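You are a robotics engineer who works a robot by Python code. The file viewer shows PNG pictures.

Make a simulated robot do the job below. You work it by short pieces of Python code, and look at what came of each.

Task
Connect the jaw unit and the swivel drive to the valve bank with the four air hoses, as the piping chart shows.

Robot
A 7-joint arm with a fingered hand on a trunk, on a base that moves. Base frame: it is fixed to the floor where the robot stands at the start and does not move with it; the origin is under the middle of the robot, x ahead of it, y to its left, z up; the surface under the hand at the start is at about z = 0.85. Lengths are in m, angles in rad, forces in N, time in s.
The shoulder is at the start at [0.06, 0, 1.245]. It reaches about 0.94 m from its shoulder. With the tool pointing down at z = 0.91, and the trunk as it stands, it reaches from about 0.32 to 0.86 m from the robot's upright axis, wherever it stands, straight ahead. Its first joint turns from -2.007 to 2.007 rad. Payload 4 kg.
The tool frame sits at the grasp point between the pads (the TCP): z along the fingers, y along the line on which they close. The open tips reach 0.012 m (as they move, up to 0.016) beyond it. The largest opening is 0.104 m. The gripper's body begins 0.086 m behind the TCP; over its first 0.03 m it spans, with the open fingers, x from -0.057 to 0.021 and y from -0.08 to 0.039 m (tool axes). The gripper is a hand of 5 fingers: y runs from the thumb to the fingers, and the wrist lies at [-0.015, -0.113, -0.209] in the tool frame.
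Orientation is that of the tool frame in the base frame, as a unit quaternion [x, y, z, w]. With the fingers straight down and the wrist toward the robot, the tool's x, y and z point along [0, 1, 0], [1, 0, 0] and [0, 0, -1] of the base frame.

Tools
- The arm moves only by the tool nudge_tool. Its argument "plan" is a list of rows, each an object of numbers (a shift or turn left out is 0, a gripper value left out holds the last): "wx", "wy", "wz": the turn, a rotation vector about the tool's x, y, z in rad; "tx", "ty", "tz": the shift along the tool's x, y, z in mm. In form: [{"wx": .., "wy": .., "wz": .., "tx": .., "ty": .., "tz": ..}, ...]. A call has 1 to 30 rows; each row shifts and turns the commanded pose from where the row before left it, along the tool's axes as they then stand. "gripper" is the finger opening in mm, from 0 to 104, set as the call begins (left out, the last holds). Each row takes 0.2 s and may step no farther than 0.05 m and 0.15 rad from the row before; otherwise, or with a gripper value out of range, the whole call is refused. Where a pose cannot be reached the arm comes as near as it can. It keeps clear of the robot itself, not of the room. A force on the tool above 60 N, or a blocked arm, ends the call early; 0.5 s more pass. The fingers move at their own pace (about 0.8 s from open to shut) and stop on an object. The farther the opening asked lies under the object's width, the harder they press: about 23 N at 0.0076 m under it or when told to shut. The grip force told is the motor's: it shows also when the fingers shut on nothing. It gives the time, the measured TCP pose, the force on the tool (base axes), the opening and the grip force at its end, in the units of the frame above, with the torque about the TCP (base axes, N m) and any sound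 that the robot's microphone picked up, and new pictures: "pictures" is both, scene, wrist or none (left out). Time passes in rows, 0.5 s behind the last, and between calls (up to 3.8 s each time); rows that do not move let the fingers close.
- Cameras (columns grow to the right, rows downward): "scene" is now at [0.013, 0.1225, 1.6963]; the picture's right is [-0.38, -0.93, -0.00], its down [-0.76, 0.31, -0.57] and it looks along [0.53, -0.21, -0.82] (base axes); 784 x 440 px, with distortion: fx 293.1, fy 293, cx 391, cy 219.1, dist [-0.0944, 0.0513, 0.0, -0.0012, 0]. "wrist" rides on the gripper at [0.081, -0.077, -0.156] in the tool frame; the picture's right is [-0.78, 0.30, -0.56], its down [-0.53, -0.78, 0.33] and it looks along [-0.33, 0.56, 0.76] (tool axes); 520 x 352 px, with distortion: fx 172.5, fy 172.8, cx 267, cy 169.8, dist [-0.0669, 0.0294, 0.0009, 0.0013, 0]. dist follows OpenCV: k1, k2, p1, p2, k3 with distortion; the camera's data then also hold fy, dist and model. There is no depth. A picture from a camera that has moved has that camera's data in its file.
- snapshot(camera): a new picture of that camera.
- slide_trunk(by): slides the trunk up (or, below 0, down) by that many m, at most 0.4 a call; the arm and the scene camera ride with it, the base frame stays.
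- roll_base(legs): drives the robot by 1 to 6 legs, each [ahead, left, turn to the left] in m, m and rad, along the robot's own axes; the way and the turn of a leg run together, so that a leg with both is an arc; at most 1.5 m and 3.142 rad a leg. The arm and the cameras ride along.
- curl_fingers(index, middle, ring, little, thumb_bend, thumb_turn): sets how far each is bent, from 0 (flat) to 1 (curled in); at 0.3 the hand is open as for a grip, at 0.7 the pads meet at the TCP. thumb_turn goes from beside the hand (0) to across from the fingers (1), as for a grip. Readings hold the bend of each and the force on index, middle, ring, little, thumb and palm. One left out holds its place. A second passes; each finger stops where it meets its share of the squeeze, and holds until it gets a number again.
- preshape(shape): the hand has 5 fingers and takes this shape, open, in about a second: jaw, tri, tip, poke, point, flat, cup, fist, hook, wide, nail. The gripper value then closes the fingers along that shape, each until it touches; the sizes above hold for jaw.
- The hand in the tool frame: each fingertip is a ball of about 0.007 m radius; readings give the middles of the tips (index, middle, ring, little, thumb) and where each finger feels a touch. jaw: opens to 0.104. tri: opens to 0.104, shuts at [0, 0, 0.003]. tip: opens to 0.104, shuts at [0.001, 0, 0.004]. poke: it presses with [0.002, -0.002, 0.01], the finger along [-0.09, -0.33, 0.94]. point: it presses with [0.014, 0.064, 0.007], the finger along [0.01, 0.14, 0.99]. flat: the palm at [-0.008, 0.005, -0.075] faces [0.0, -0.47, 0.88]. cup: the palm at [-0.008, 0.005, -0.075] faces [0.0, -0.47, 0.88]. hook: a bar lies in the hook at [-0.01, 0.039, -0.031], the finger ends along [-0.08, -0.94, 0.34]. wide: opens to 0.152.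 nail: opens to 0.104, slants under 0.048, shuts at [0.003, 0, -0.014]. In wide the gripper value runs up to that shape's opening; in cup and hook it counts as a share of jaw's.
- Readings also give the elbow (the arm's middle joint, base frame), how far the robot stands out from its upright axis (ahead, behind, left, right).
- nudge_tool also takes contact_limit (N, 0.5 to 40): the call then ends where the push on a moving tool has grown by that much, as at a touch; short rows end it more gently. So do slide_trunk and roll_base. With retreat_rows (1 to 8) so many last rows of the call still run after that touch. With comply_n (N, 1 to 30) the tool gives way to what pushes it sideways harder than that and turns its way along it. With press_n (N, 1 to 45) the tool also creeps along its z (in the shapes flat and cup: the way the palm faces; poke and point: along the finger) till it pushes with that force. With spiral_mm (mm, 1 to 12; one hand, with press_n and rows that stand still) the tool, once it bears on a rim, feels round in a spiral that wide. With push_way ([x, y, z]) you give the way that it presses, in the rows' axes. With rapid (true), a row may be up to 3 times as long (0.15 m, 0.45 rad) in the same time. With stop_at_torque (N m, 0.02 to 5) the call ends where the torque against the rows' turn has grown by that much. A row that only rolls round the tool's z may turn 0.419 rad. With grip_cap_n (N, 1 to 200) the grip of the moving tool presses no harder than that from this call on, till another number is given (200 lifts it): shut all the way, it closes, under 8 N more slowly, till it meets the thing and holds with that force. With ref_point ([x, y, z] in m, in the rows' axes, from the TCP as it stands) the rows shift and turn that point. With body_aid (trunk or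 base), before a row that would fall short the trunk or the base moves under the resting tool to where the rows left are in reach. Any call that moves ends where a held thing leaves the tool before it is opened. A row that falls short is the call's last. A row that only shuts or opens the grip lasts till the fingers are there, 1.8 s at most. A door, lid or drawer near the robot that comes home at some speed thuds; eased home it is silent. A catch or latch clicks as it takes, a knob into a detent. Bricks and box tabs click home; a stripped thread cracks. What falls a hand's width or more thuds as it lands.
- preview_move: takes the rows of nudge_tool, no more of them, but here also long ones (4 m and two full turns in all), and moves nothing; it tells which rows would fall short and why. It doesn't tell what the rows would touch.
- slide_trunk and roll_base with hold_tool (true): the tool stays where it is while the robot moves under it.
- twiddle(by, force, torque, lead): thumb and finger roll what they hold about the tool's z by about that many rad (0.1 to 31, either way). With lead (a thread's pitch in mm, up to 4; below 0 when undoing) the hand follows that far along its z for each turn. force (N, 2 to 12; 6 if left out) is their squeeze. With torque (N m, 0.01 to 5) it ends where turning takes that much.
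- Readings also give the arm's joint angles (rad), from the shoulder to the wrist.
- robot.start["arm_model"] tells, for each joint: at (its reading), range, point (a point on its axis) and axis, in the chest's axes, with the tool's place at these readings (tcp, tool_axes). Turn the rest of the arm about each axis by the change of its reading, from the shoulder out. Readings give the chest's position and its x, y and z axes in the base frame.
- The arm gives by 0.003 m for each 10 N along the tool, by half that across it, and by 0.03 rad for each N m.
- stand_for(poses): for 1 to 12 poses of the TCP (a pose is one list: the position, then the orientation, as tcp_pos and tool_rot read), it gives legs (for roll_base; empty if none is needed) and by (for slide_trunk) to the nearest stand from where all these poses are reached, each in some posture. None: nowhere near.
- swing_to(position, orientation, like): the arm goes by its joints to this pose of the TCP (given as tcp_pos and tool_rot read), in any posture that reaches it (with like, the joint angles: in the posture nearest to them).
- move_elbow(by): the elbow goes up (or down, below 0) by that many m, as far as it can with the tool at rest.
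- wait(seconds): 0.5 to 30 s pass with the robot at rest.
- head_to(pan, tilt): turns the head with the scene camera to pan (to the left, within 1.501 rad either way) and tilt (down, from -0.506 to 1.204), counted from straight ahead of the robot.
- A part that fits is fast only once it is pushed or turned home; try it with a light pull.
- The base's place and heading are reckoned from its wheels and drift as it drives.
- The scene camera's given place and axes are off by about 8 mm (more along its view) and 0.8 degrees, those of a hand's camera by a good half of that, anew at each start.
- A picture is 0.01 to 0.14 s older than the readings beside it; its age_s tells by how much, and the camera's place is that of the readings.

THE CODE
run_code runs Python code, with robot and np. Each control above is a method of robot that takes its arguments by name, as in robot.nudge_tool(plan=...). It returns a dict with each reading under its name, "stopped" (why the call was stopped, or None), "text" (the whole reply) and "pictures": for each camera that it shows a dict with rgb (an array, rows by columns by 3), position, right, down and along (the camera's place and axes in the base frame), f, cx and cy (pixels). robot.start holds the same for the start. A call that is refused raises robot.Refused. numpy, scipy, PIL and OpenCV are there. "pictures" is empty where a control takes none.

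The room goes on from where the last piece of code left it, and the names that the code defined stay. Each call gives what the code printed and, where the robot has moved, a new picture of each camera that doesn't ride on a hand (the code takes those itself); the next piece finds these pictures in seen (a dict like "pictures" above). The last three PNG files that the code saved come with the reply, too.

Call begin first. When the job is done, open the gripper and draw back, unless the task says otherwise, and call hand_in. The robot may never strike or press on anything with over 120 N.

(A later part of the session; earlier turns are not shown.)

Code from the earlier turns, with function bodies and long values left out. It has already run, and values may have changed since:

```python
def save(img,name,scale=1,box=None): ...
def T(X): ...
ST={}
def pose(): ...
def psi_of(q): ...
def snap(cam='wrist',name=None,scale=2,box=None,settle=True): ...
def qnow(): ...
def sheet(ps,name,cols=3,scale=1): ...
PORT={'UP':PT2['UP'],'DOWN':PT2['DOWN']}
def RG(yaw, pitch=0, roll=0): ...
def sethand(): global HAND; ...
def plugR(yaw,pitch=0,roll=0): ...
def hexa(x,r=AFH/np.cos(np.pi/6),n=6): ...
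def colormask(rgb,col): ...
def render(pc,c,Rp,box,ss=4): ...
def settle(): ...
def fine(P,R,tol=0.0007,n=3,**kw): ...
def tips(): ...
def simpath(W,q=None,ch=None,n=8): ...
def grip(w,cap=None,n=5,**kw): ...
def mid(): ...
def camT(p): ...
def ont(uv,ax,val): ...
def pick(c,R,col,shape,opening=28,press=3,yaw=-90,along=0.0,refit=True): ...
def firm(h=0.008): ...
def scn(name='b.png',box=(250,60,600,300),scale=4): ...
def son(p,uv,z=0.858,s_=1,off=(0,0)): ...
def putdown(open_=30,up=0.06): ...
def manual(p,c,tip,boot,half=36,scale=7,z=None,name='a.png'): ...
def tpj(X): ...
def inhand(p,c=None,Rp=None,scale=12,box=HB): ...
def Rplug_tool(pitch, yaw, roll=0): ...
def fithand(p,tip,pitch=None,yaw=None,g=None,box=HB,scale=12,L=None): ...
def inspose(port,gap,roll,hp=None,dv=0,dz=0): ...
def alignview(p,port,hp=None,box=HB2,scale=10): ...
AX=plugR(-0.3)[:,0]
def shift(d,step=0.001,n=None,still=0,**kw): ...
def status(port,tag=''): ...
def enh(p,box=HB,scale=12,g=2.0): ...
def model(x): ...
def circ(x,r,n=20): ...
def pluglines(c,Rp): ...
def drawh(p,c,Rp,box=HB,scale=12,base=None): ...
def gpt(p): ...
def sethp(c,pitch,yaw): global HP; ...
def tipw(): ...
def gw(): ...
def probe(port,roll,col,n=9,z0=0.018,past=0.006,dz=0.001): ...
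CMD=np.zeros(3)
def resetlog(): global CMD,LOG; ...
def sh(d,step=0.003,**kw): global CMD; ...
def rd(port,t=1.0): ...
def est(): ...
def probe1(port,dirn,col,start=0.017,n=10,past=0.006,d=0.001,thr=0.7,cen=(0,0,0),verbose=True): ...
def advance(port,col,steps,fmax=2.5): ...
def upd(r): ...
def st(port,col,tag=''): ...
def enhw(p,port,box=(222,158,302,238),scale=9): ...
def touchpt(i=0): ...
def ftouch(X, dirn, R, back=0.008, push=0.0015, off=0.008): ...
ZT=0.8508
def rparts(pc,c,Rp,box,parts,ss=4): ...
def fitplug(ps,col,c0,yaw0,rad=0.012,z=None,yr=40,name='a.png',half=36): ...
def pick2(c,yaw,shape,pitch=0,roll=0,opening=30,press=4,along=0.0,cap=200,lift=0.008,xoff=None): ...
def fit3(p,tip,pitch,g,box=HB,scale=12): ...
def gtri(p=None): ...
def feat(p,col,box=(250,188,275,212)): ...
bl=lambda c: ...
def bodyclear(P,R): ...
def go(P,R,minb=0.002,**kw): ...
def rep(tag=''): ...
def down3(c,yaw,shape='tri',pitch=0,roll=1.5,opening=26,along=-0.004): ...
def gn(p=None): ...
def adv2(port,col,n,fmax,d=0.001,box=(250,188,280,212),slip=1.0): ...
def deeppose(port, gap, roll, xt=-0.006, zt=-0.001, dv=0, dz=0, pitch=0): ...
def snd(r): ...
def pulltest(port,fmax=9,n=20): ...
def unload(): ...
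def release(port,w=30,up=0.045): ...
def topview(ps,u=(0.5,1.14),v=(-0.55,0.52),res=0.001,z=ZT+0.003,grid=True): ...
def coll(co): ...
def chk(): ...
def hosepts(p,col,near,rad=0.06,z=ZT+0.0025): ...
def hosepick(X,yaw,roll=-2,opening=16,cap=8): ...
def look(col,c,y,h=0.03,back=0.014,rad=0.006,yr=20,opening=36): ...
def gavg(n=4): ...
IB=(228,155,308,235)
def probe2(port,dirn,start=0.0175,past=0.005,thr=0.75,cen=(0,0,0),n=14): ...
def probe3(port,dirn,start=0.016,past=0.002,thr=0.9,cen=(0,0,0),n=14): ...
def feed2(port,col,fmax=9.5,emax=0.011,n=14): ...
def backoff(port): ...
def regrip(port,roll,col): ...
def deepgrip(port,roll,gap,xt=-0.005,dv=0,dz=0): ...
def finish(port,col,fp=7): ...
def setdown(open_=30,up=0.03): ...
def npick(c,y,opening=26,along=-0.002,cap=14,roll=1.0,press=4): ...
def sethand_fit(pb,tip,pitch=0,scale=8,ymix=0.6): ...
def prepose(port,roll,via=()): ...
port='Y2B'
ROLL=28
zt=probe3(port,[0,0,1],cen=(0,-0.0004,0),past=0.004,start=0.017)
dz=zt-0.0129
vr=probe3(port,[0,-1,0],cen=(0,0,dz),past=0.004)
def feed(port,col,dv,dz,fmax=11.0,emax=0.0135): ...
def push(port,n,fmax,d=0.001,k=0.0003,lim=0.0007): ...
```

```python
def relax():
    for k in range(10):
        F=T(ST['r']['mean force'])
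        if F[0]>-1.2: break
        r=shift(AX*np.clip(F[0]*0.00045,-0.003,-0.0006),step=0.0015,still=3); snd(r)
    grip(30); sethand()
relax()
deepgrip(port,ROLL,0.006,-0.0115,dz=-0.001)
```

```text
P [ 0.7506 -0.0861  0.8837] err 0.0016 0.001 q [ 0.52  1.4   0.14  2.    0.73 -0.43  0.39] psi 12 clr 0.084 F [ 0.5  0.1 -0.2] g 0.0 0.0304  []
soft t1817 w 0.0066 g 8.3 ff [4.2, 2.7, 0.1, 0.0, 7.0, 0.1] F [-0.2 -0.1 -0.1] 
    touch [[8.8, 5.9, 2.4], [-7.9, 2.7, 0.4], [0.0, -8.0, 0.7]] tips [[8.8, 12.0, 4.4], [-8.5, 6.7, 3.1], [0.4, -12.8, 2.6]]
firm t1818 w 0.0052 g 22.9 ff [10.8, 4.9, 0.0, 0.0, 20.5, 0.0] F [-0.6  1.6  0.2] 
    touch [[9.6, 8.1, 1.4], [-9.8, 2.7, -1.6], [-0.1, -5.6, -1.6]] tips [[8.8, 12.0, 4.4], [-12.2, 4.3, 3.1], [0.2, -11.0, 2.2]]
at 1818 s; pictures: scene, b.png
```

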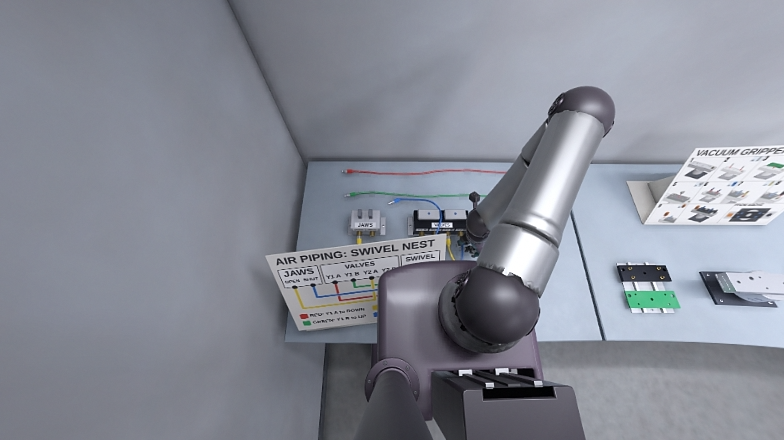

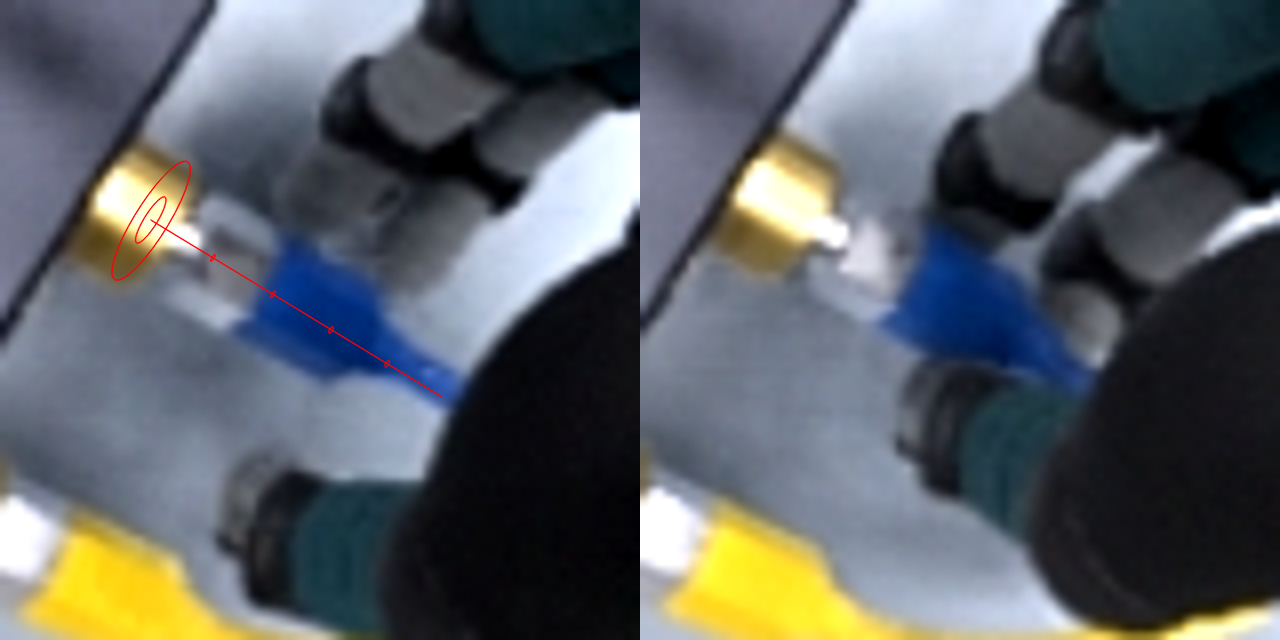

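```python
unload(); ok=push(port,26,28)
```

```text
unloaded [ 1.   0.7 -0.4]
[-31.6   3.   -1.5] F [-1.8  0.7 -0.1] 0.0059 [11.4, 4.4] 18.9 x [  8.8 -12.2   0. ]  
[-32.8   3.2  -3. ] F [-5.8  0.2 -0.1] 0.0059 [11.3, 4.9] 19.3 x [  8.8 -12.2   0. ]  
[-31.3   4.   -1.4] F [-9.6  0.4 -0.2] 0.0059 [11.6, 5.6] 18.6 x [  8.8 -12.2  -1.1]  
[-31.2   4.2  -1.6] F [-10.1   0.6   0.1] 0.0057 [11.7, 5.5] 18.5 x [  8.8 -12.2  -0.6]  
[-30.9   3.4  -2.8] F [-12.    0.3  -0.1] 0.0057 [12.5, 5.8] 18.5 x [  8.8 -12.2  -0.6]  
[-30.7   3.7  -2.9] F [-12.2   0.7   0. ] 0.0057 [12.9, 5.8] 17.7 x [  8.8 -12.2  -2.1]  
[-30.4   3.6  -2.7] F [-13.8   1.2   0. ] 0.0057 [12.8, 6.0] 18.1 x [  8.8 -12.2  -2.1]  
[-29.6   5.   -2.3] F [-15.2   0.8  -0.1] 0.0057 [13.3, 6.2] 17.4 x [  8.8 -12.2  -2.1]  
[-29.3   5.3  -2.4] F [-15.6   0.5  -0.7] 0.0058 [13.4, 6.3] 17.2 x [  8.8 -12.2  -1.7]  
[-28.7   6.6  -3. ] F [-17.2   0.2  -0.6] 0.0058 [13.5, 6.6] 16.7 x [  8.8 -12.2  -2.2]  
[-27.    6.6  -2.7] F [-18.    0.5  -0.2] 0.0058 [12.8, 7.2] 16.5 x [  8.8 -11.7  -3.5]  
[-25.8   5.8  -3.9] F [-18.9   1.6   0.3] 0.0057 [12.5, 7.3] 16.3 x [  8.8 -11.7  -4.8]  
[-25.6   5.9  -3.8] F [-19.2   1.4  -1.3] 0.0057 [13.2, 7.8] 16.3 x [  8.8 -11.7  -4.8]  
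[-25.9   6.7  -4.3] F [-20.    0.4  -0.8] 0.0056 [12.7, 8.2] 15.9 x [  8.8 -11.7  -4.8]  
[-25.9   6.7  -4.2] F [-21.    0.5  -1.6] 0.0056 [13.2, 8.7] 16.0 x [  8.8 -11.7  -4.8]  
[-25.4   6.8  -4.7] F [-22.3   0.7  -0.2] 0.0056 [12.3, 9.6] 16.0 x [  8.8 -11.7  -4.8]  
[-25.2   7.   -4. ] F [-23.9   0.3  -0.4] 0.0056 [12.4, 11.2] 16.0 x [  8.8 -11.7  -3.3]  
[-25.1   7.1  -4. ] F [-24.1   0.6  -0.6] 0.0056 [12.4, 11.2] 15.9 x [  8.8 -11.7  -3.3]  
[-24.9   6.9  -3.9] F [-26.    1.4  -1.8] 0.0056 [12.6, 12.5] 16.4 x [  8.8 -11.7  -3.3]  
[-24.7   7.2  -3.9] F [-26.1   1.4  -1.8] 0.0056 [13.0, 12.7] 16.0 x [  8.8 -11.7  -3.3]  
   >> {'heard': 'snap'}
[-19.7   6.3  -5.2] F [-22.4   1.4  -1.6] 0.0056 [12.3, 11.8] 15.9 x [  8.8 -11.7  -3.3] {'heard': 'snap'}
at 1842 s; pictures: scene, a.png
```

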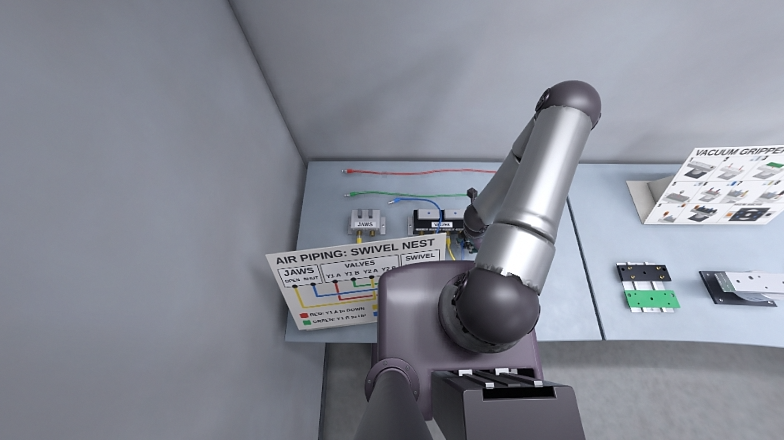

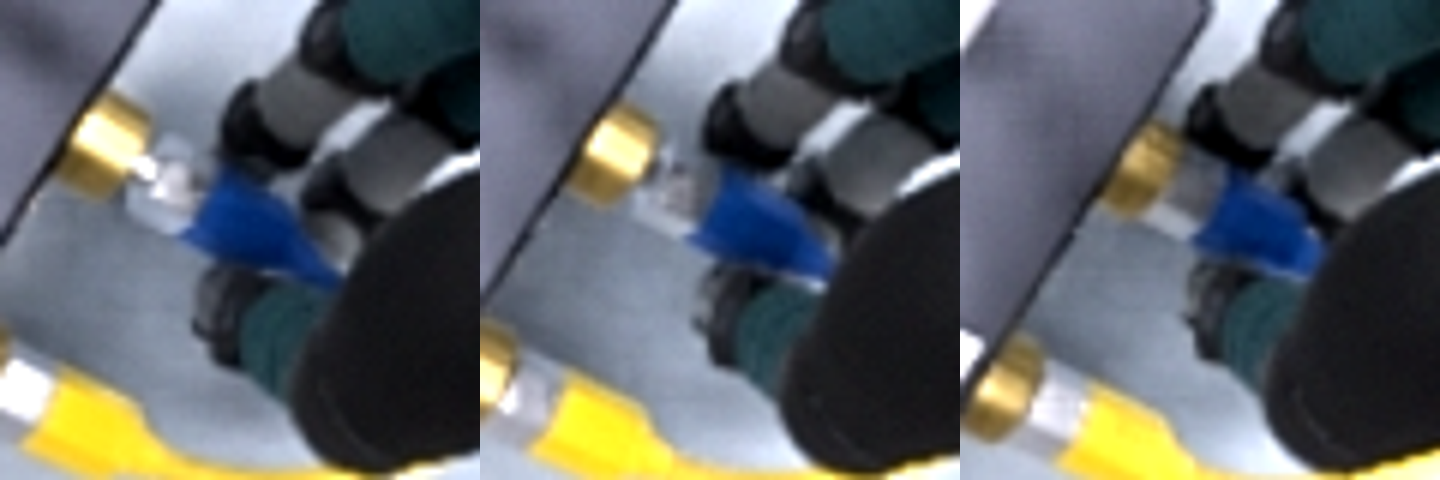

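```python
p=finish(port,'blue')
go(np.array([0.76,-0.10,1.0]),RG(0,0,20),step=0.01); go(np.array([0.86,0.0,1.03]),RG(0,0,8)); upd(robot.preshape(shape='nail')); grip(30); sethand()
go(np.array([0.90,0.10,0.99]),RG(45,0,0)); p=snap('wrist','w.png',2)
sheet(topview([p],u=(0.7,1.14),v=(-0.3,0.5)),'b.png',1,1.5)
```

```text
[-19.8   6.3  -5.6] F [-18.    1.4  -0. ] 0.0056 
[-20.3   6.5  -5.3] F [-12.6   0.4  -1.9] 0.0056 
[-21.2   7.7  -7. ] F [-8.8  1.2 -0. ] 0.0056 
[-21.6   7.7  -7.1] F [-4.5  1.1 -0.3] 0.0056 
[-21.8   6.8  -5.4] F [-2.3  1.2  0. ] 0.0056 
[-23.4   7.1  -6.1] F [0.9 2.6 0.4] 0.0056 
[-24.3   8.1  -5.5] F [ 3.   1.9 -0. ] 0.0057 
[-25.6   9.3  -5.7] F [ 4.5  2.  -0. ] 0.0025 
[-26.3   7.7  -5.7] F [ 5.6  1.6 -0.2] 0.0018 
unloaded [-1.4 -0.5  0.2]
P [ 0.7422 -0.0948  0.9133] err 0.0006 0.000 q [ 0.56  1.31  0.14  2.08  0.7  -0.42  0.4 ] psi 11 clr 0.082 F [0.2 0.4 0.4] g 0.1 0.0295  []
P [ 0.7604 -0.0989  0.9986] err 0.0018 0.003 q [ 0.27  1.03  0.01  2.21  1.03 -0.34  0.3 ] psi 1 clr 0.066 F [ 0.   0.8 -0.5] g 0.0 0.0297  []
P [0.8606 0.0006 1.0296] err 0.0010 0.007 q [-0.1   1.    0.14  1.94  1.99 -0.68 -0.3 ] psi 7 clr 0.122 F [ 0.4 -0.5  0.1] g 0.0 0.0297  []
P [0.899  0.1016 0.9889] err 0.0022 0.002 q [-0.46  1.16  0.03  1.87  1.41 -0.64 -0.2 ] psi 2 clr 0.094 F [-0.2  0.6  0.2] g 0.0 0.0298  []
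at 1872 s; pictures: scene, a.png, w.png, b.png
```

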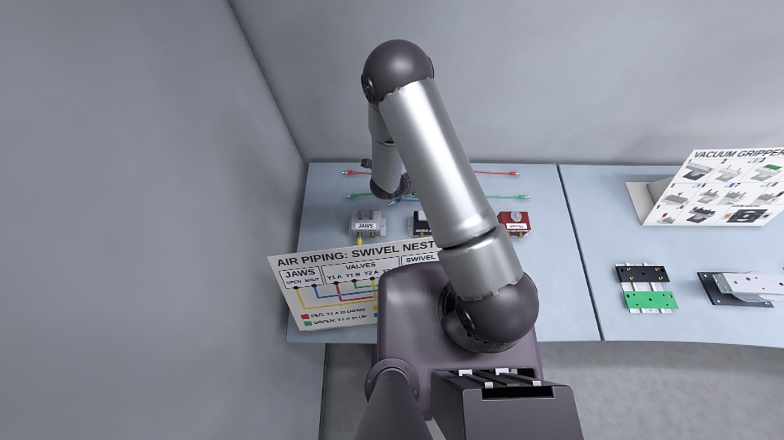

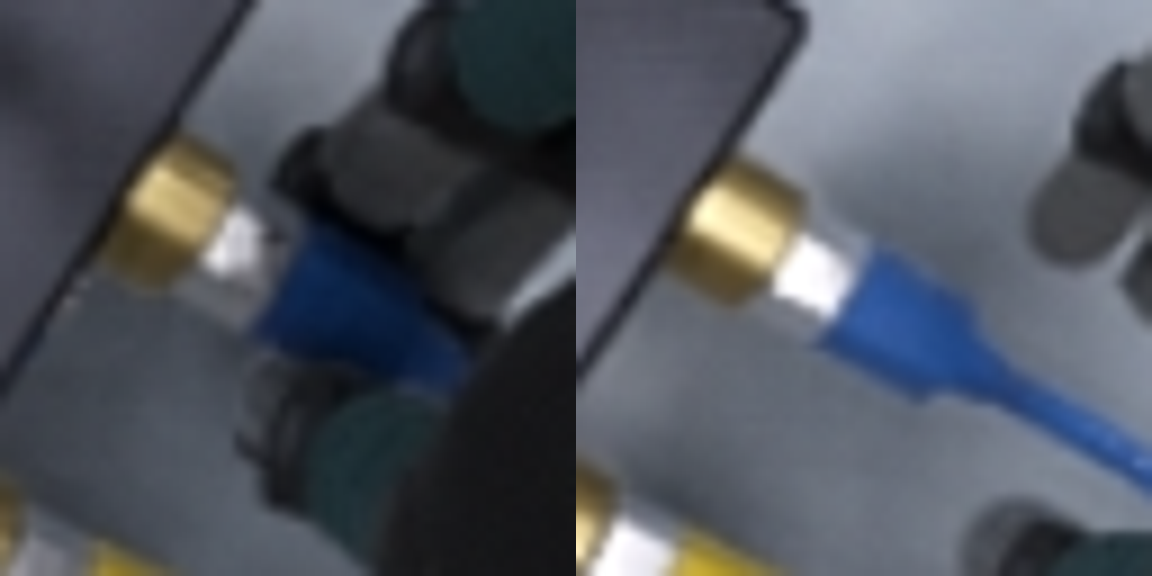

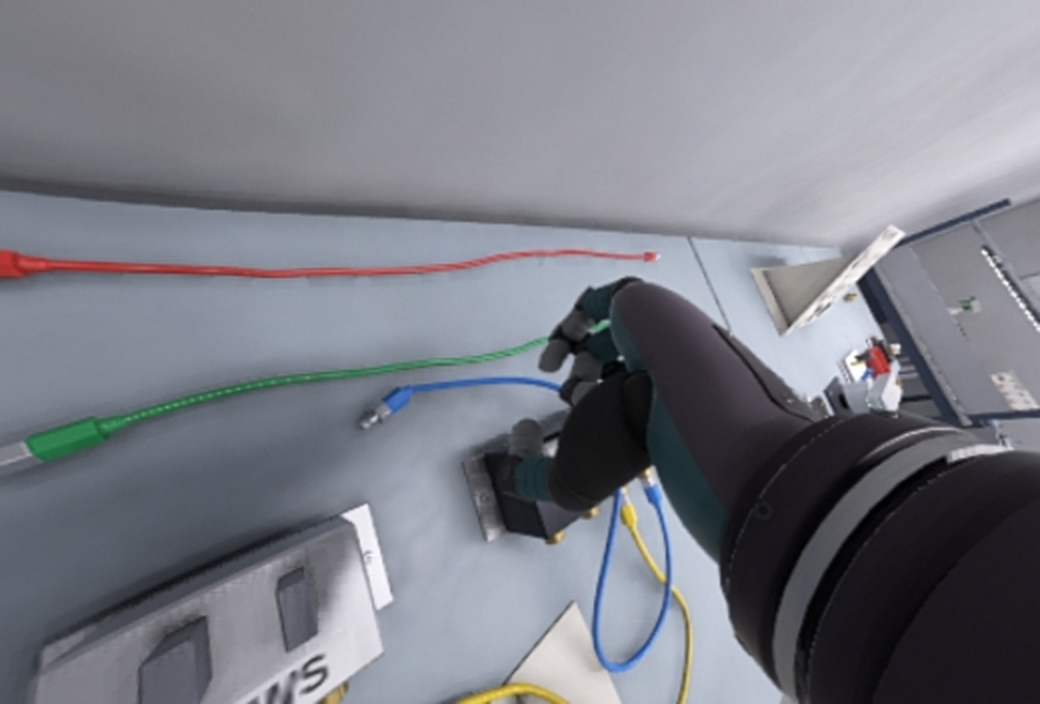

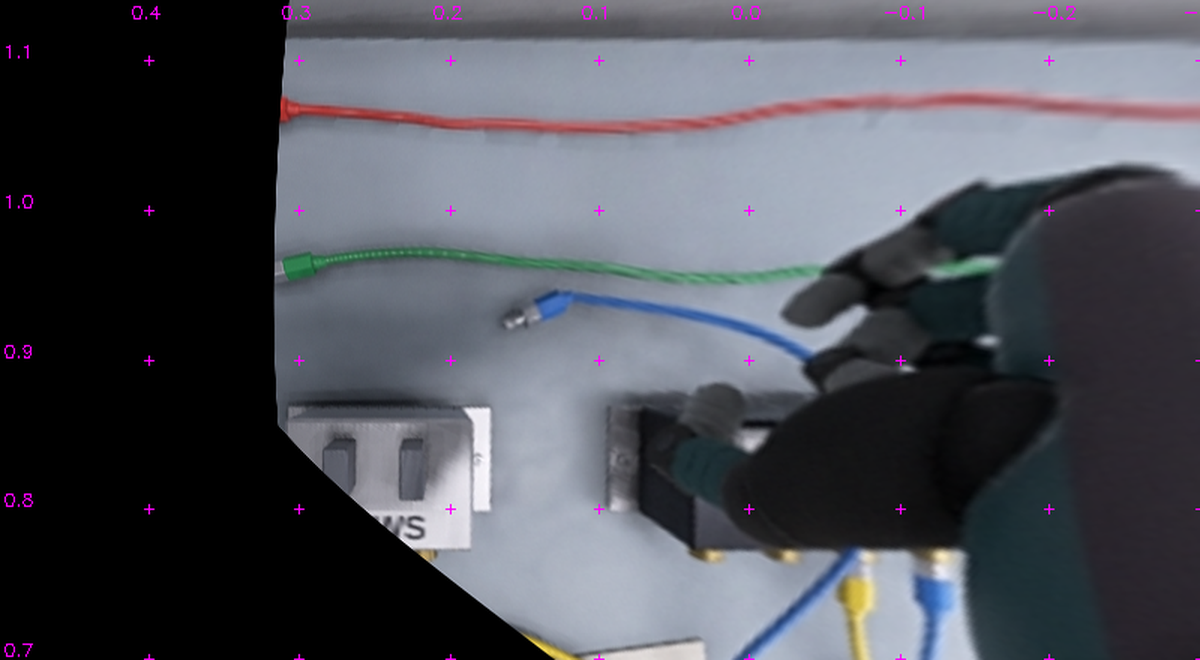

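```python
c=np.array([0.934,0.138,ZT+0.007]); y=113; R=RG(y); Pg=c-R@mid(); print(bodyclear(Pg,R))
simpath([(Pg+[0,0,0.1],R),(Pg,R)])
p1=p
go(Pg+[0,0,0.1],R,astep=0.08)
p,c,y=look('blue',c,y,rad=0.009); c,y=fitplug([p1,p],'blue',c,y,rad=0.003,yr=10); save(p['rgb'],'w.png',2)
```

```text
0.01774649865418225
[0.9352 0.1363 0.9433] clear 0.083 chest 0.150 margin 0.75 |q6|min 0.58 [-0.15  1.29  0.06  1.8  -0.16 -0.58 -0.08] psi 4 (21, 30)
[0.9352 0.1363 0.8433] clear 0.112 chest 0.108 margin 0.88 |q6|min 0.59 [-0.15  1.58  0.06  1.55 -0.17 -0.62 -0.08] psi 4 (18, 30)
P [0.9368 0.1353 0.9423] err 0.0021 0.005 q [-0.13  1.29  0.08  1.8  -0.15 -0.59 -0.11] psi 5 clr 0.111 F [-0.2 -0.2 -0.2] g 0.1 0.0298  []
P [0.9374 0.1233 0.8751] err 0.0023 0.007 q [-0.1   1.49  0.07  1.64 -0.19 -0.61 -0.11] psi 5 clr 0.115 F [-0.5  0.2 -0.1] g 0.1 0.036  []
blue fit [0.9314 0.1403 0.8578] yaw 113.9 cost -258
blue fit [0.9322 0.1406 0.8578] yaw 112.7 cost -370
at 1879 s; pictures: scene, c.png, a.png, w.png
```

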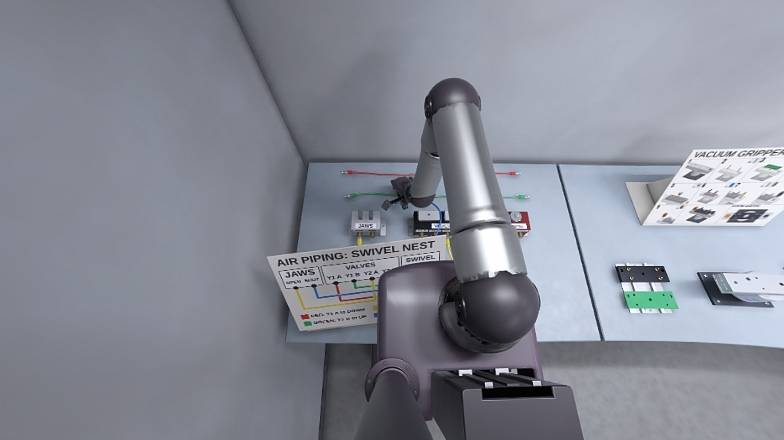

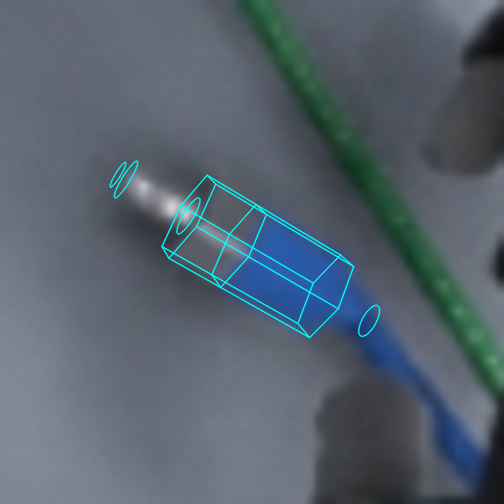

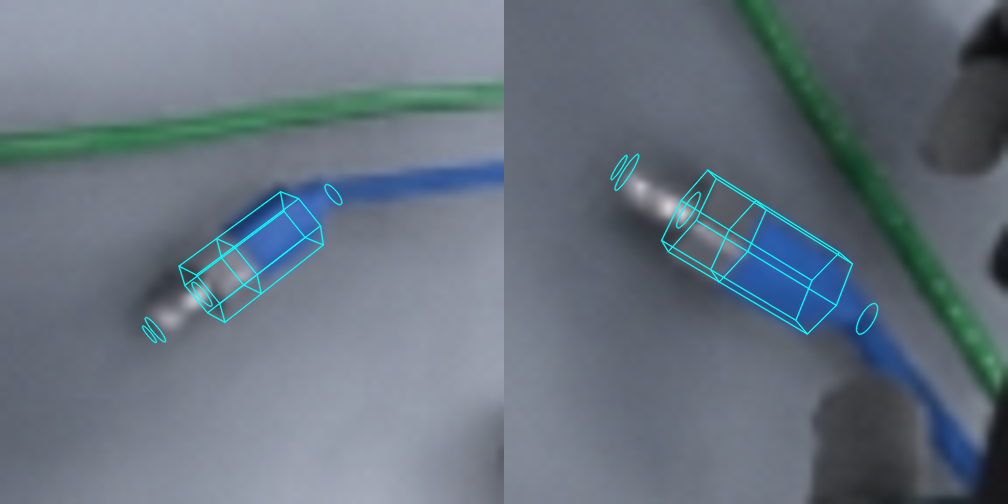

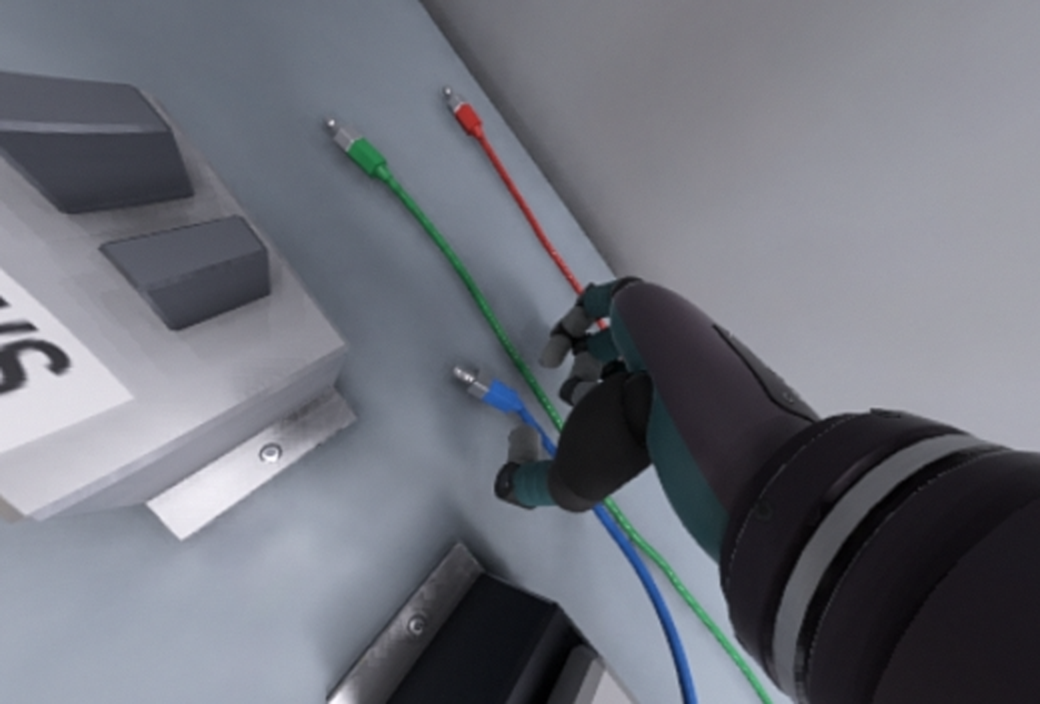

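```python
c=np.array([0.9318,0.1392,ZT+0.007]); y=113.5
pa,pb=npick(c,y,23,-0.0005,roll=0.5,press=3.5)
```

```text
P [0.9336 0.1353 0.8637] err 0.0012 0.003 q [-0.14  1.52  0.07  1.61 -0.16 -0.61 -0.12] psi 6 clr 0.114 F [ 1.  -0.  -0.5] g 0.0 0.0235  []
down t1888 w 0.0227 g 0.0 ff [0.1, 0.1, 0.0, 0.0, 0.0, 0.0] F [-0.4  0.5  3.9] 
    touch [None, None, None] tips [[2.2, 17.7, -13.7], [-8.5, -4.5, -46.2], [2.6, -20.1, -14.6]]
shut t1890 w 0.0107 g 5.0 ff [3.8, 0.0, 0.0, 0.1, 3.6, 0.1] F [1.5 0.5 3.8] 
    touch [[4.0, 6.5, -12.5], None, [3.0, -7.8, -12.9]] tips [[3.3, 11.8, -13.8], [-9.0, -3.8, -56.6], [2.2, -13.7, -15.8]]
firm 5.1 [4.1, 0.0, 0.1, 0.1, 4.1, 0.0] [[0.0034, 0.0065, -0.0124], None, None, None, [0.0029, -0.0075, -0.0119]] [0.0038, 0.0112, -0.0142] [0.0031, -0.0142, -0.0149]
firm t1894 w 0.0099 g 5.5 ff [4.1, 0.0, 0.1, 0.0, 4.2, 0.0] F [-0.1  0.1  0. ] 
    touch [[2.9, 6.9, -12.3], None, [3.2, -7.8, -12.3]] tips [[3.8, 11.2, -14.2], [-8.9, -4.4, -51.7], [3.1, -14.2, -14.9]]
at 1894 s; pictures: scene, a.png
```

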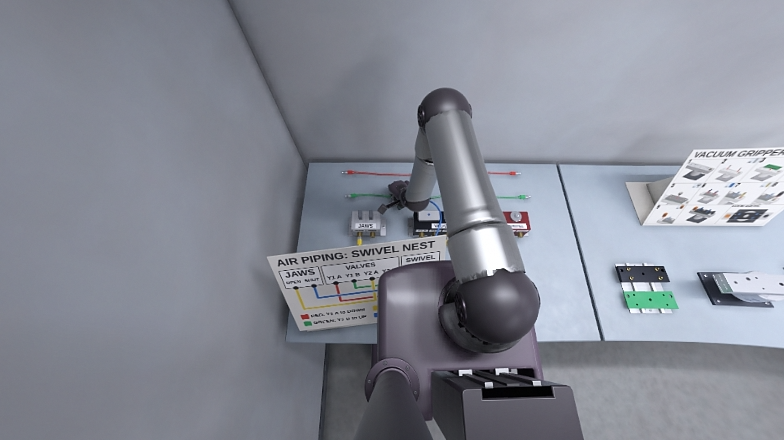

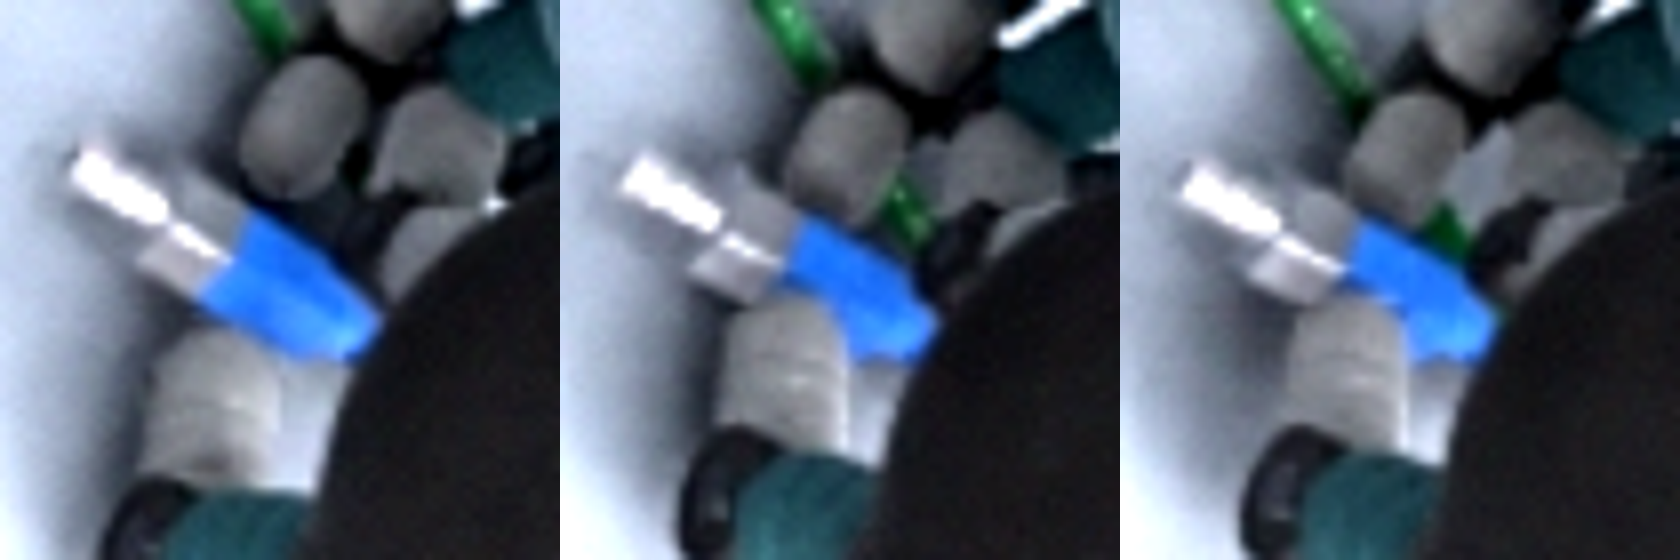

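```python
for cc_,yw in (((0.915,0.15),105),((0.912,0.155),95),((0.915,0.155),90)):
    R=RG(yw); print(cc_,yw,bodyclear(np.r_[cc_,ZT+0.007]-R@mid(),R))
c=np.array([0.913,0.153,ZT+0.007]); y=98; R=RG(y); sethand()
go(c-R@mid()+[0,0,0.009],R,step=0.004,astep=0.04,contact_limit=3); setdown(26)
p,c,y=look('blue',c,y,rad=0.009,back=0.008); save(p['rgb'],'w.png',2)
```

```text
(0.915, 0.15) 105 0.02174995657666104
(0.912, 0.155) 95 0.02030142192684275
(0.915, 0.155) 90 0.020300000000000124
P [0.9151 0.1503 0.8523] err 0.0006 0.005 q [-0.26  1.56  0.08  1.63  0.22 -0.71 -0.11] psi 6 clr 0.096 F [ 0.   0.  -0.7] g 5.4 0.01  []
P [0.9129 0.1433 0.8736] err 0.0006 0.009 q [-0.24  1.49  0.08  1.7   0.2  -0.71 -0.1 ] psi 6 clr 0.094 F [0.1 1.1 0.3] g 0.0 0.0366  []
blue fit [0.916  0.1485 0.8578] yaw 106.1 cost -224
at 1904 s; pictures: scene, c.png, w.png
```

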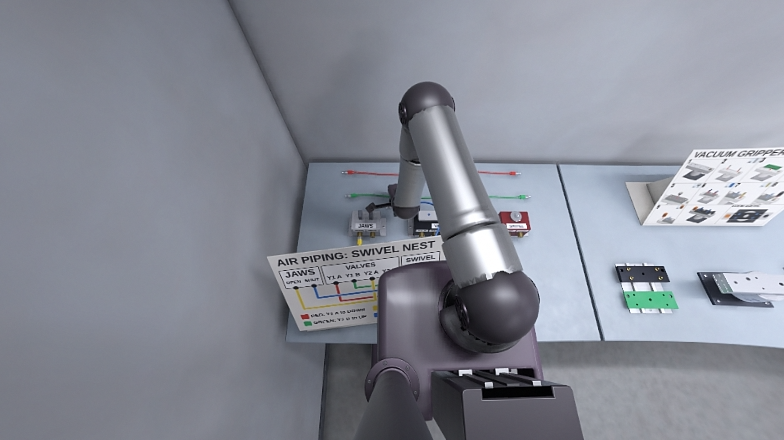

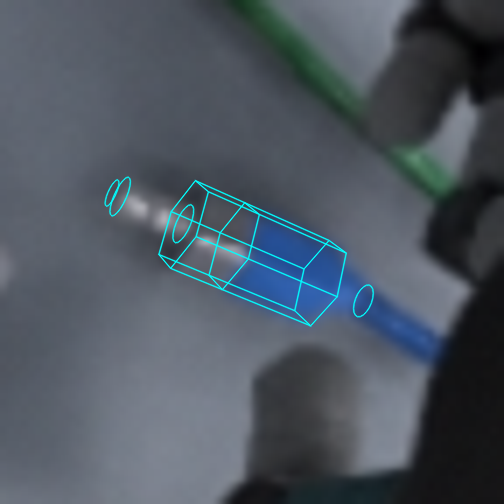

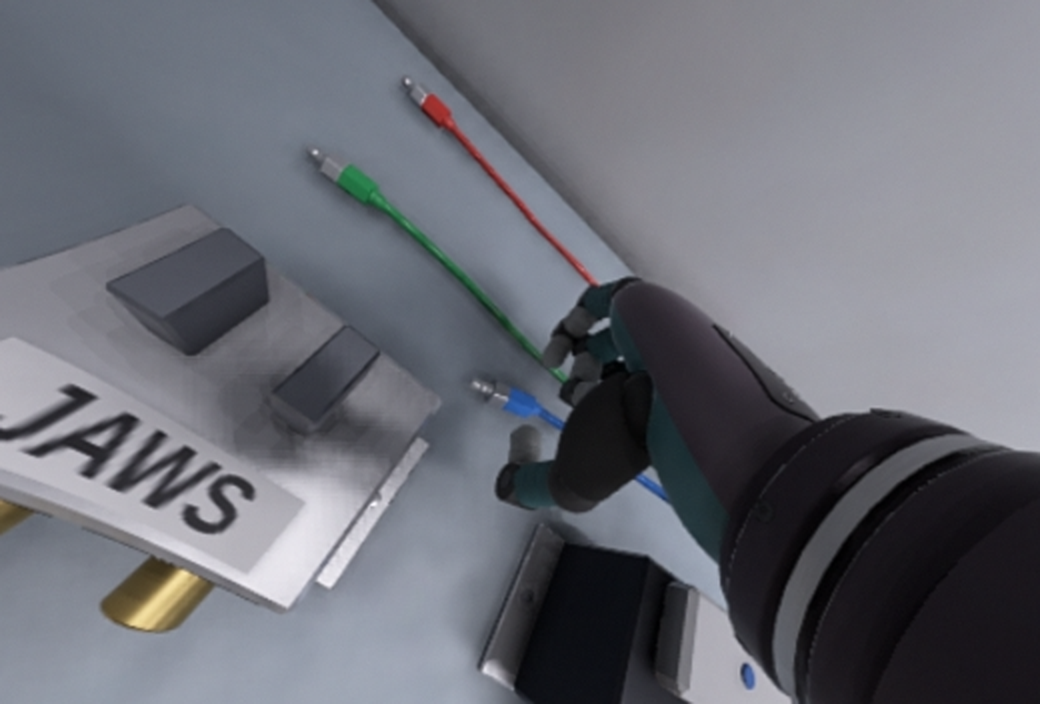

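```python
c=c+plugR(y)@[-0.002,0,0]; y=105
pa,pb=npick(c,y,24,-0.001,roll=0.5,press=3.5)
```

```text
P [0.9177 0.1441 0.8641] err 0.0007 0.005 q [-0.22  1.52  0.07  1.66  0.07 -0.68 -0.12] psi 6 clr 0.100 F [-0.  -0.7 -0.8] g 0.1 0.0235  []
down t1912 w 0.0235 g 0.1 ff [2.3, 0.1, 0.1, 0.1, 0.0, 0.1] F [0.4 0.5 2.5] 
    touch [[6.2, 14.9, -7.1], None, None] tips [[2.6, 18.2, -13.7], [-8.8, -3.9, -47.0], [1.9, -20.2, -14.9]]
shut t1914 w 0.0125 g 5.0 ff [7.2, 0.1, 0.0, 0.0, 5.5, 0.1] F [0.8 0.  3. ] 
    touch [[5.0, 10.7, -11.5], None, [2.5, -8.9, -13.1]] tips [[4.6, 11.7, -14.5], [-8.4, -2.4, -56.4], [2.4, -14.1, -14.7]]
firm 22.7 [18.0, 0.0, 0.1, 0.1, 18.0, 0.0] [[0.003, 0.0057, -0.0137], None, None, None, [0.0033, -0.009, -0.0134]] [0.0056, 0.0106, -0.0133] [0.0026, -0.013, -0.0148]
firm t1917 w 0.0078 g 14.2 ff [13.3, 0.0, 0.1, 0.1, 13.2, 0.1] F [ 0.2  0.1 -0.4] 
    touch [[3.2, 6.3, -15.1], None, [2.4, -8.7, -13.6]] tips [[3.1, 10.4, -14.7], [-9.1, -2.0, -58.3], [2.6, -14.0, -14.6]]
at 1918 s; pictures: scene, a.png
```

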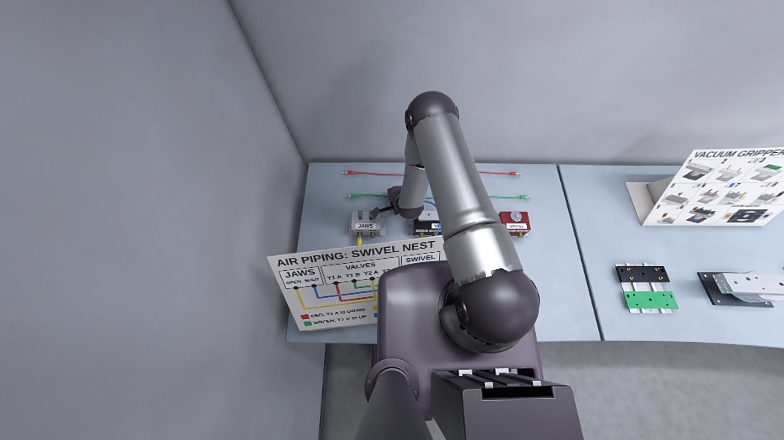

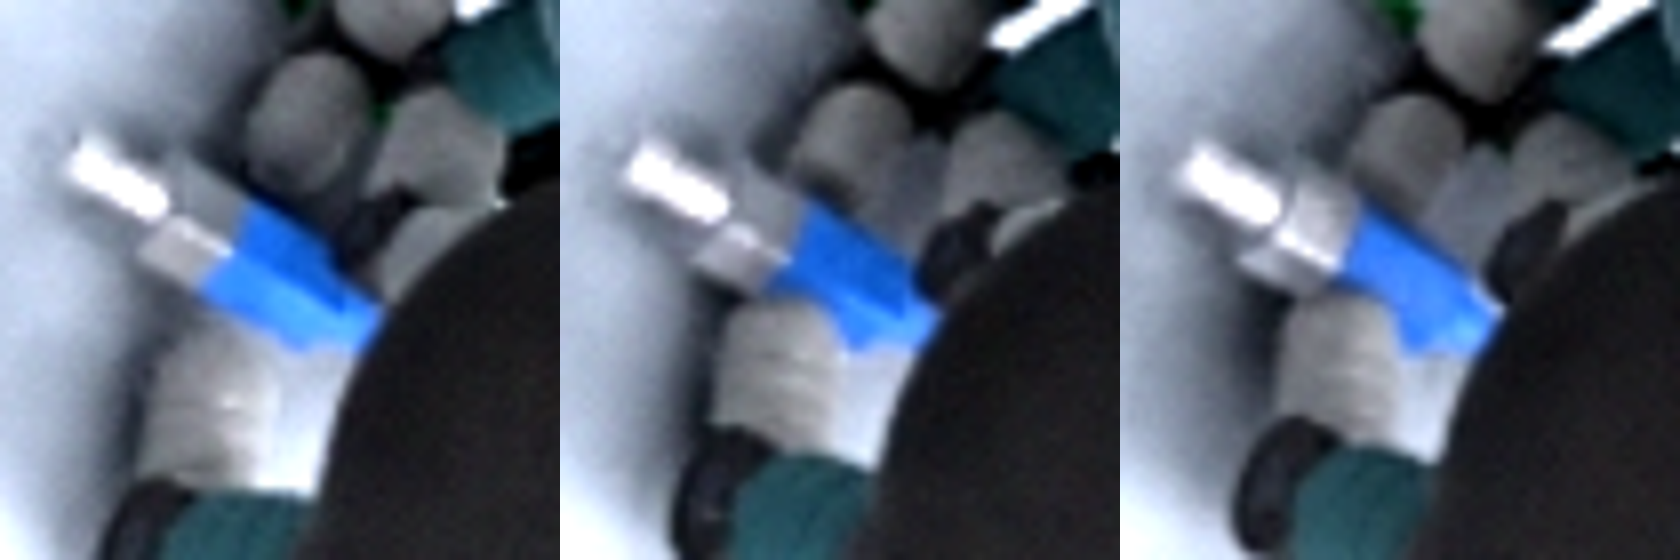

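```python
sethand_fit(pb,(62,157)); port='SHUT'; ROLL=25; P,R=inspose(port,0.015,ROLL); Pe,_=inspose(port,-0.012,ROLL); print(bodyclear(Pe,R))
W=[(np.array([0.915,0.145,0.97]),RG(100)),(np.array([0.90,0.10,1.10]),RG(50,0,0)),(np.array([0.86,0.07,1.15]),RG(0,0,5)),(np.array([0.79,0.12,1.04]),RG(-15,3,10)),(np.array([0.765,0.20,0.96]),RG(-8,2,15)),(P+[0,0,0.05],R),(P,R),(Pe,R)]
simpath(W)
```

```text
pitch 0.0 yaw -3.6 ahead 0.0019 tip [ 0.0324 -0.0033 -0.0144]
[ 0.003  -0.0014 -0.0144] [ 0.0049 -0.0019 -0.0144] -2.7454756346323443
0.017237123357448404
[0.915 0.145 0.97 ] clear 0.085 chest 0.115 margin 0.74 |q6|min 0.64 [-0.25  1.21  0.07  1.92  0.2  -0.64 -0.12] psi 5 (23, 31)
[0.9 0.1 1.1] clear 0.078 chest 0.154 margin 0.60 |q6|min 0.47 [-0.59  0.82 -0.14  2.05  1.62 -0.49 -0.48] psi -6 (23, 37)
[0.86 0.07 1.15] clear 0.116 chest 0.168 margin 0.42 |q6|min 0.54 [-0.4   0.69  0.03  1.95  2.45 -0.89 -0.59] psi 1 (30, 24)
[0.79 0.12 1.04] clear 0.078 chest 0.158 margin 0.28 |q6|min 0.70 [-0.48  0.96  0.07  1.95  2.58 -0.7  -0.28] psi 3 (30, 24)
[0.765 0.2   0.96 ] clear 0.063 chest 0.137 margin 0.29 |q6|min 0.54 [-0.67  1.18  0.08  1.82  2.54 -0.54 -0.15] psi 5 (23, 23)
[0.7356 0.2224 0.923 ] clear 0.028 chest 0.109 margin 0.34 |q6|min 0.21 [-0.77  1.26  0.01  1.88  2.46 -0.21 -0.07] psi 0 (22, 9)
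[0.7356 0.2224 0.873 ] clear 0.027 chest 0.095 margin 0.40 |q6|min 0.17 [-0.79  1.41 -0.02  1.77  2.46 -0.17 -0.05] psi -1 (20, 9)
[0.7626 0.2224 0.873 ] clear 0.032 chest 0.096 margin 0.40 |q6|min 0.18 [-0.71  1.41  0.01  1.71  2.44 -0.23 -0.11] psi 1 (20, 23)
at 1919 s; pictures: scene
```

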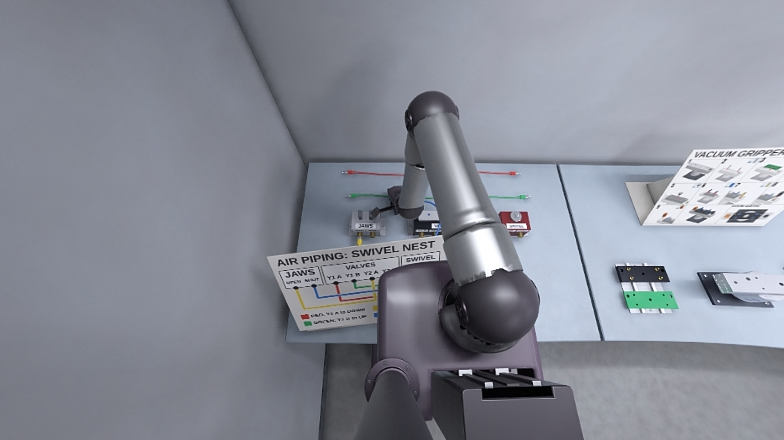

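```python
go(*W[0],step=0.008)
r=upd(robot.move_elbow(by=-0.02)); print(qnow(),np.degrees(psi_of(qnow())),r['stopped'])
go(*W[1],step=0.01); go(*W[2],step=0.01); p=snap('wrist','w.png',2); rep()
```

```text
P [0.9171 0.1443 0.9714] err 0.0026 0.005 q [-0.25  1.21  0.07  1.92  0.2  -0.64 -0.11] psi 5 clr 0.085 F [ 0.4 -1.  -0.4] g 14.3 0.0083  []
[ 0.002  1.257  0.323  1.918  0.309 -0.71  -0.475] 21.323896696170056 None
P [0.9004 0.1001 1.1009] err 0.0010 0.003 q [-0.1   0.87  0.42  2.05  1.42 -0.87 -0.52] psi 19 clr 0.128 F [-1.1 -0.8 -0.4] g 13.4 0.0083  []
P [0.8605 0.0715 1.1511] err 0.0019 0.007 q [ 0.01  0.76  0.53  1.94  2.14 -1.12 -0.38] psi 21 clr 0.118 F [ 0.  -0.5 -0.2] g 14.1 0.0083  []
 t1931 w 0.0083 g 14.2 ff [11.9, 0.0, 0.0, 0.0, 11.8, 0.1] F [ 0.  -0.2 -0. ] 
    touch [[2.8, 5.5, -14.8], None, [3.1, -8.9, -14.0]] tips [[4.8, 10.4, -14.4], [-9.1, -2.0, -58.3], [3.1, -13.0, -15.2]]
at 1931 s; pictures: scene, w.png
```

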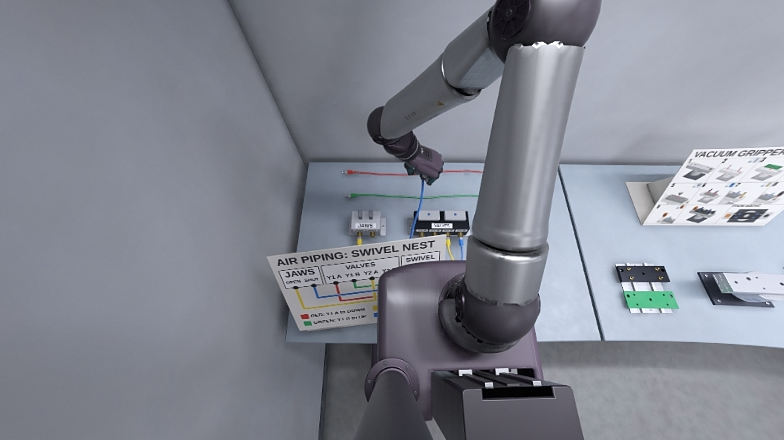

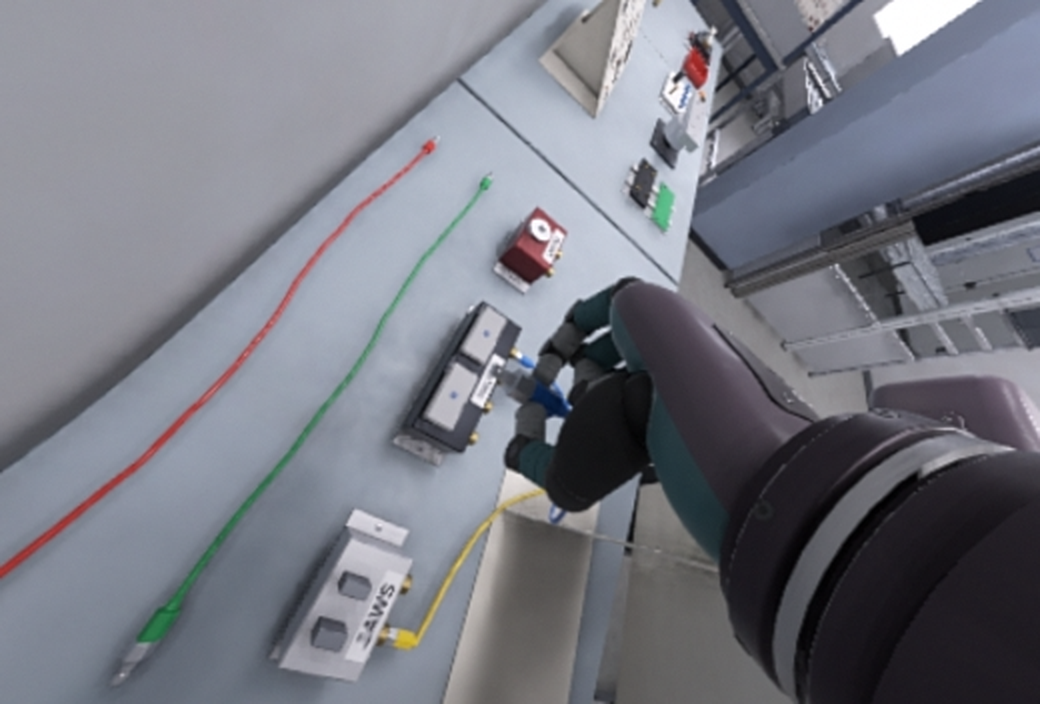

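```python
r=upd(robot.move_elbow(by=-0.025)); print(qnow(),np.degrees(psi_of(qnow())),r['stopped'])
simpath(W[3:])
go(*W[3],step=0.01); go(*W[4],step=0.008); p1=snap(); go(*W[5],step=0.008); p=snap('wrist','w.png',2); save(p1['rgb'],'a.png',2)
```

```text
[ 0.182  0.859  0.754  1.944  2.005 -1.248 -0.297] 31.299639012133763 None
[0.79 0.12 1.04] clear 0.078 chest 0.159 margin 0.70 |q6|min 1.07 [ 0.04  1.14  0.67  1.94  1.98 -1.07  0.12] psi 37 (30, 24)
[0.765 0.2   0.96 ] clear 0.063 chest 0.139 margin 0.72 |q6|min 0.96 [-0.18  1.36  0.62  1.81  1.82 -0.96  0.27] psi 41 (23, 23)
[0.7356 0.2224 0.923 ] clear 0.031 chest 0.111 margin 0.78 |q6|min 0.74 [-0.21  1.43  0.56  1.88  1.56 -0.74  0.45] psi 41 (23, 23)
[0.7356 0.2224 0.873 ] clear 0.034 chest 0.108 margin 0.79 |q6|min 0.70 [-0.25  1.55  0.51  1.76  1.5  -0.7   0.47] psi 41 (20, 23)
[0.7626 0.2224 0.873 ] clear 0.050 chest 0.109 margin 0.90 |q6|min 0.70 [-0.21  1.55  0.52  1.71  1.56 -0.71  0.36] psi 40 (20, 23)
P [0.7874 0.1204 1.0377] err 0.0035 0.004 q [ 0.03  1.14  0.66  1.95  1.98 -1.06  0.13] psi 37 clr 0.075 F [0.1 0.4 0. ] g 14.1 0.0083  []
P [0.7664 0.2006 0.9606] err 0.0016 0.010 q [-0.18  1.35  0.62  1.81  1.84 -0.96  0.26] psi 41 clr 0.067 F [-0.5 -1.7 -1.1] g 14.2 0.0083  []
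P [0.7333 0.2222 0.9234] err 0.0023 0.007 q [-0.22  1.42  0.56  1.89  1.54 -0.73  0.47] psi 40 clr 0.029 F [-0.3  0.7  0.4] g 14.0 0.0083  []
at 1942 s; pictures: scene, w.png, a.png
```

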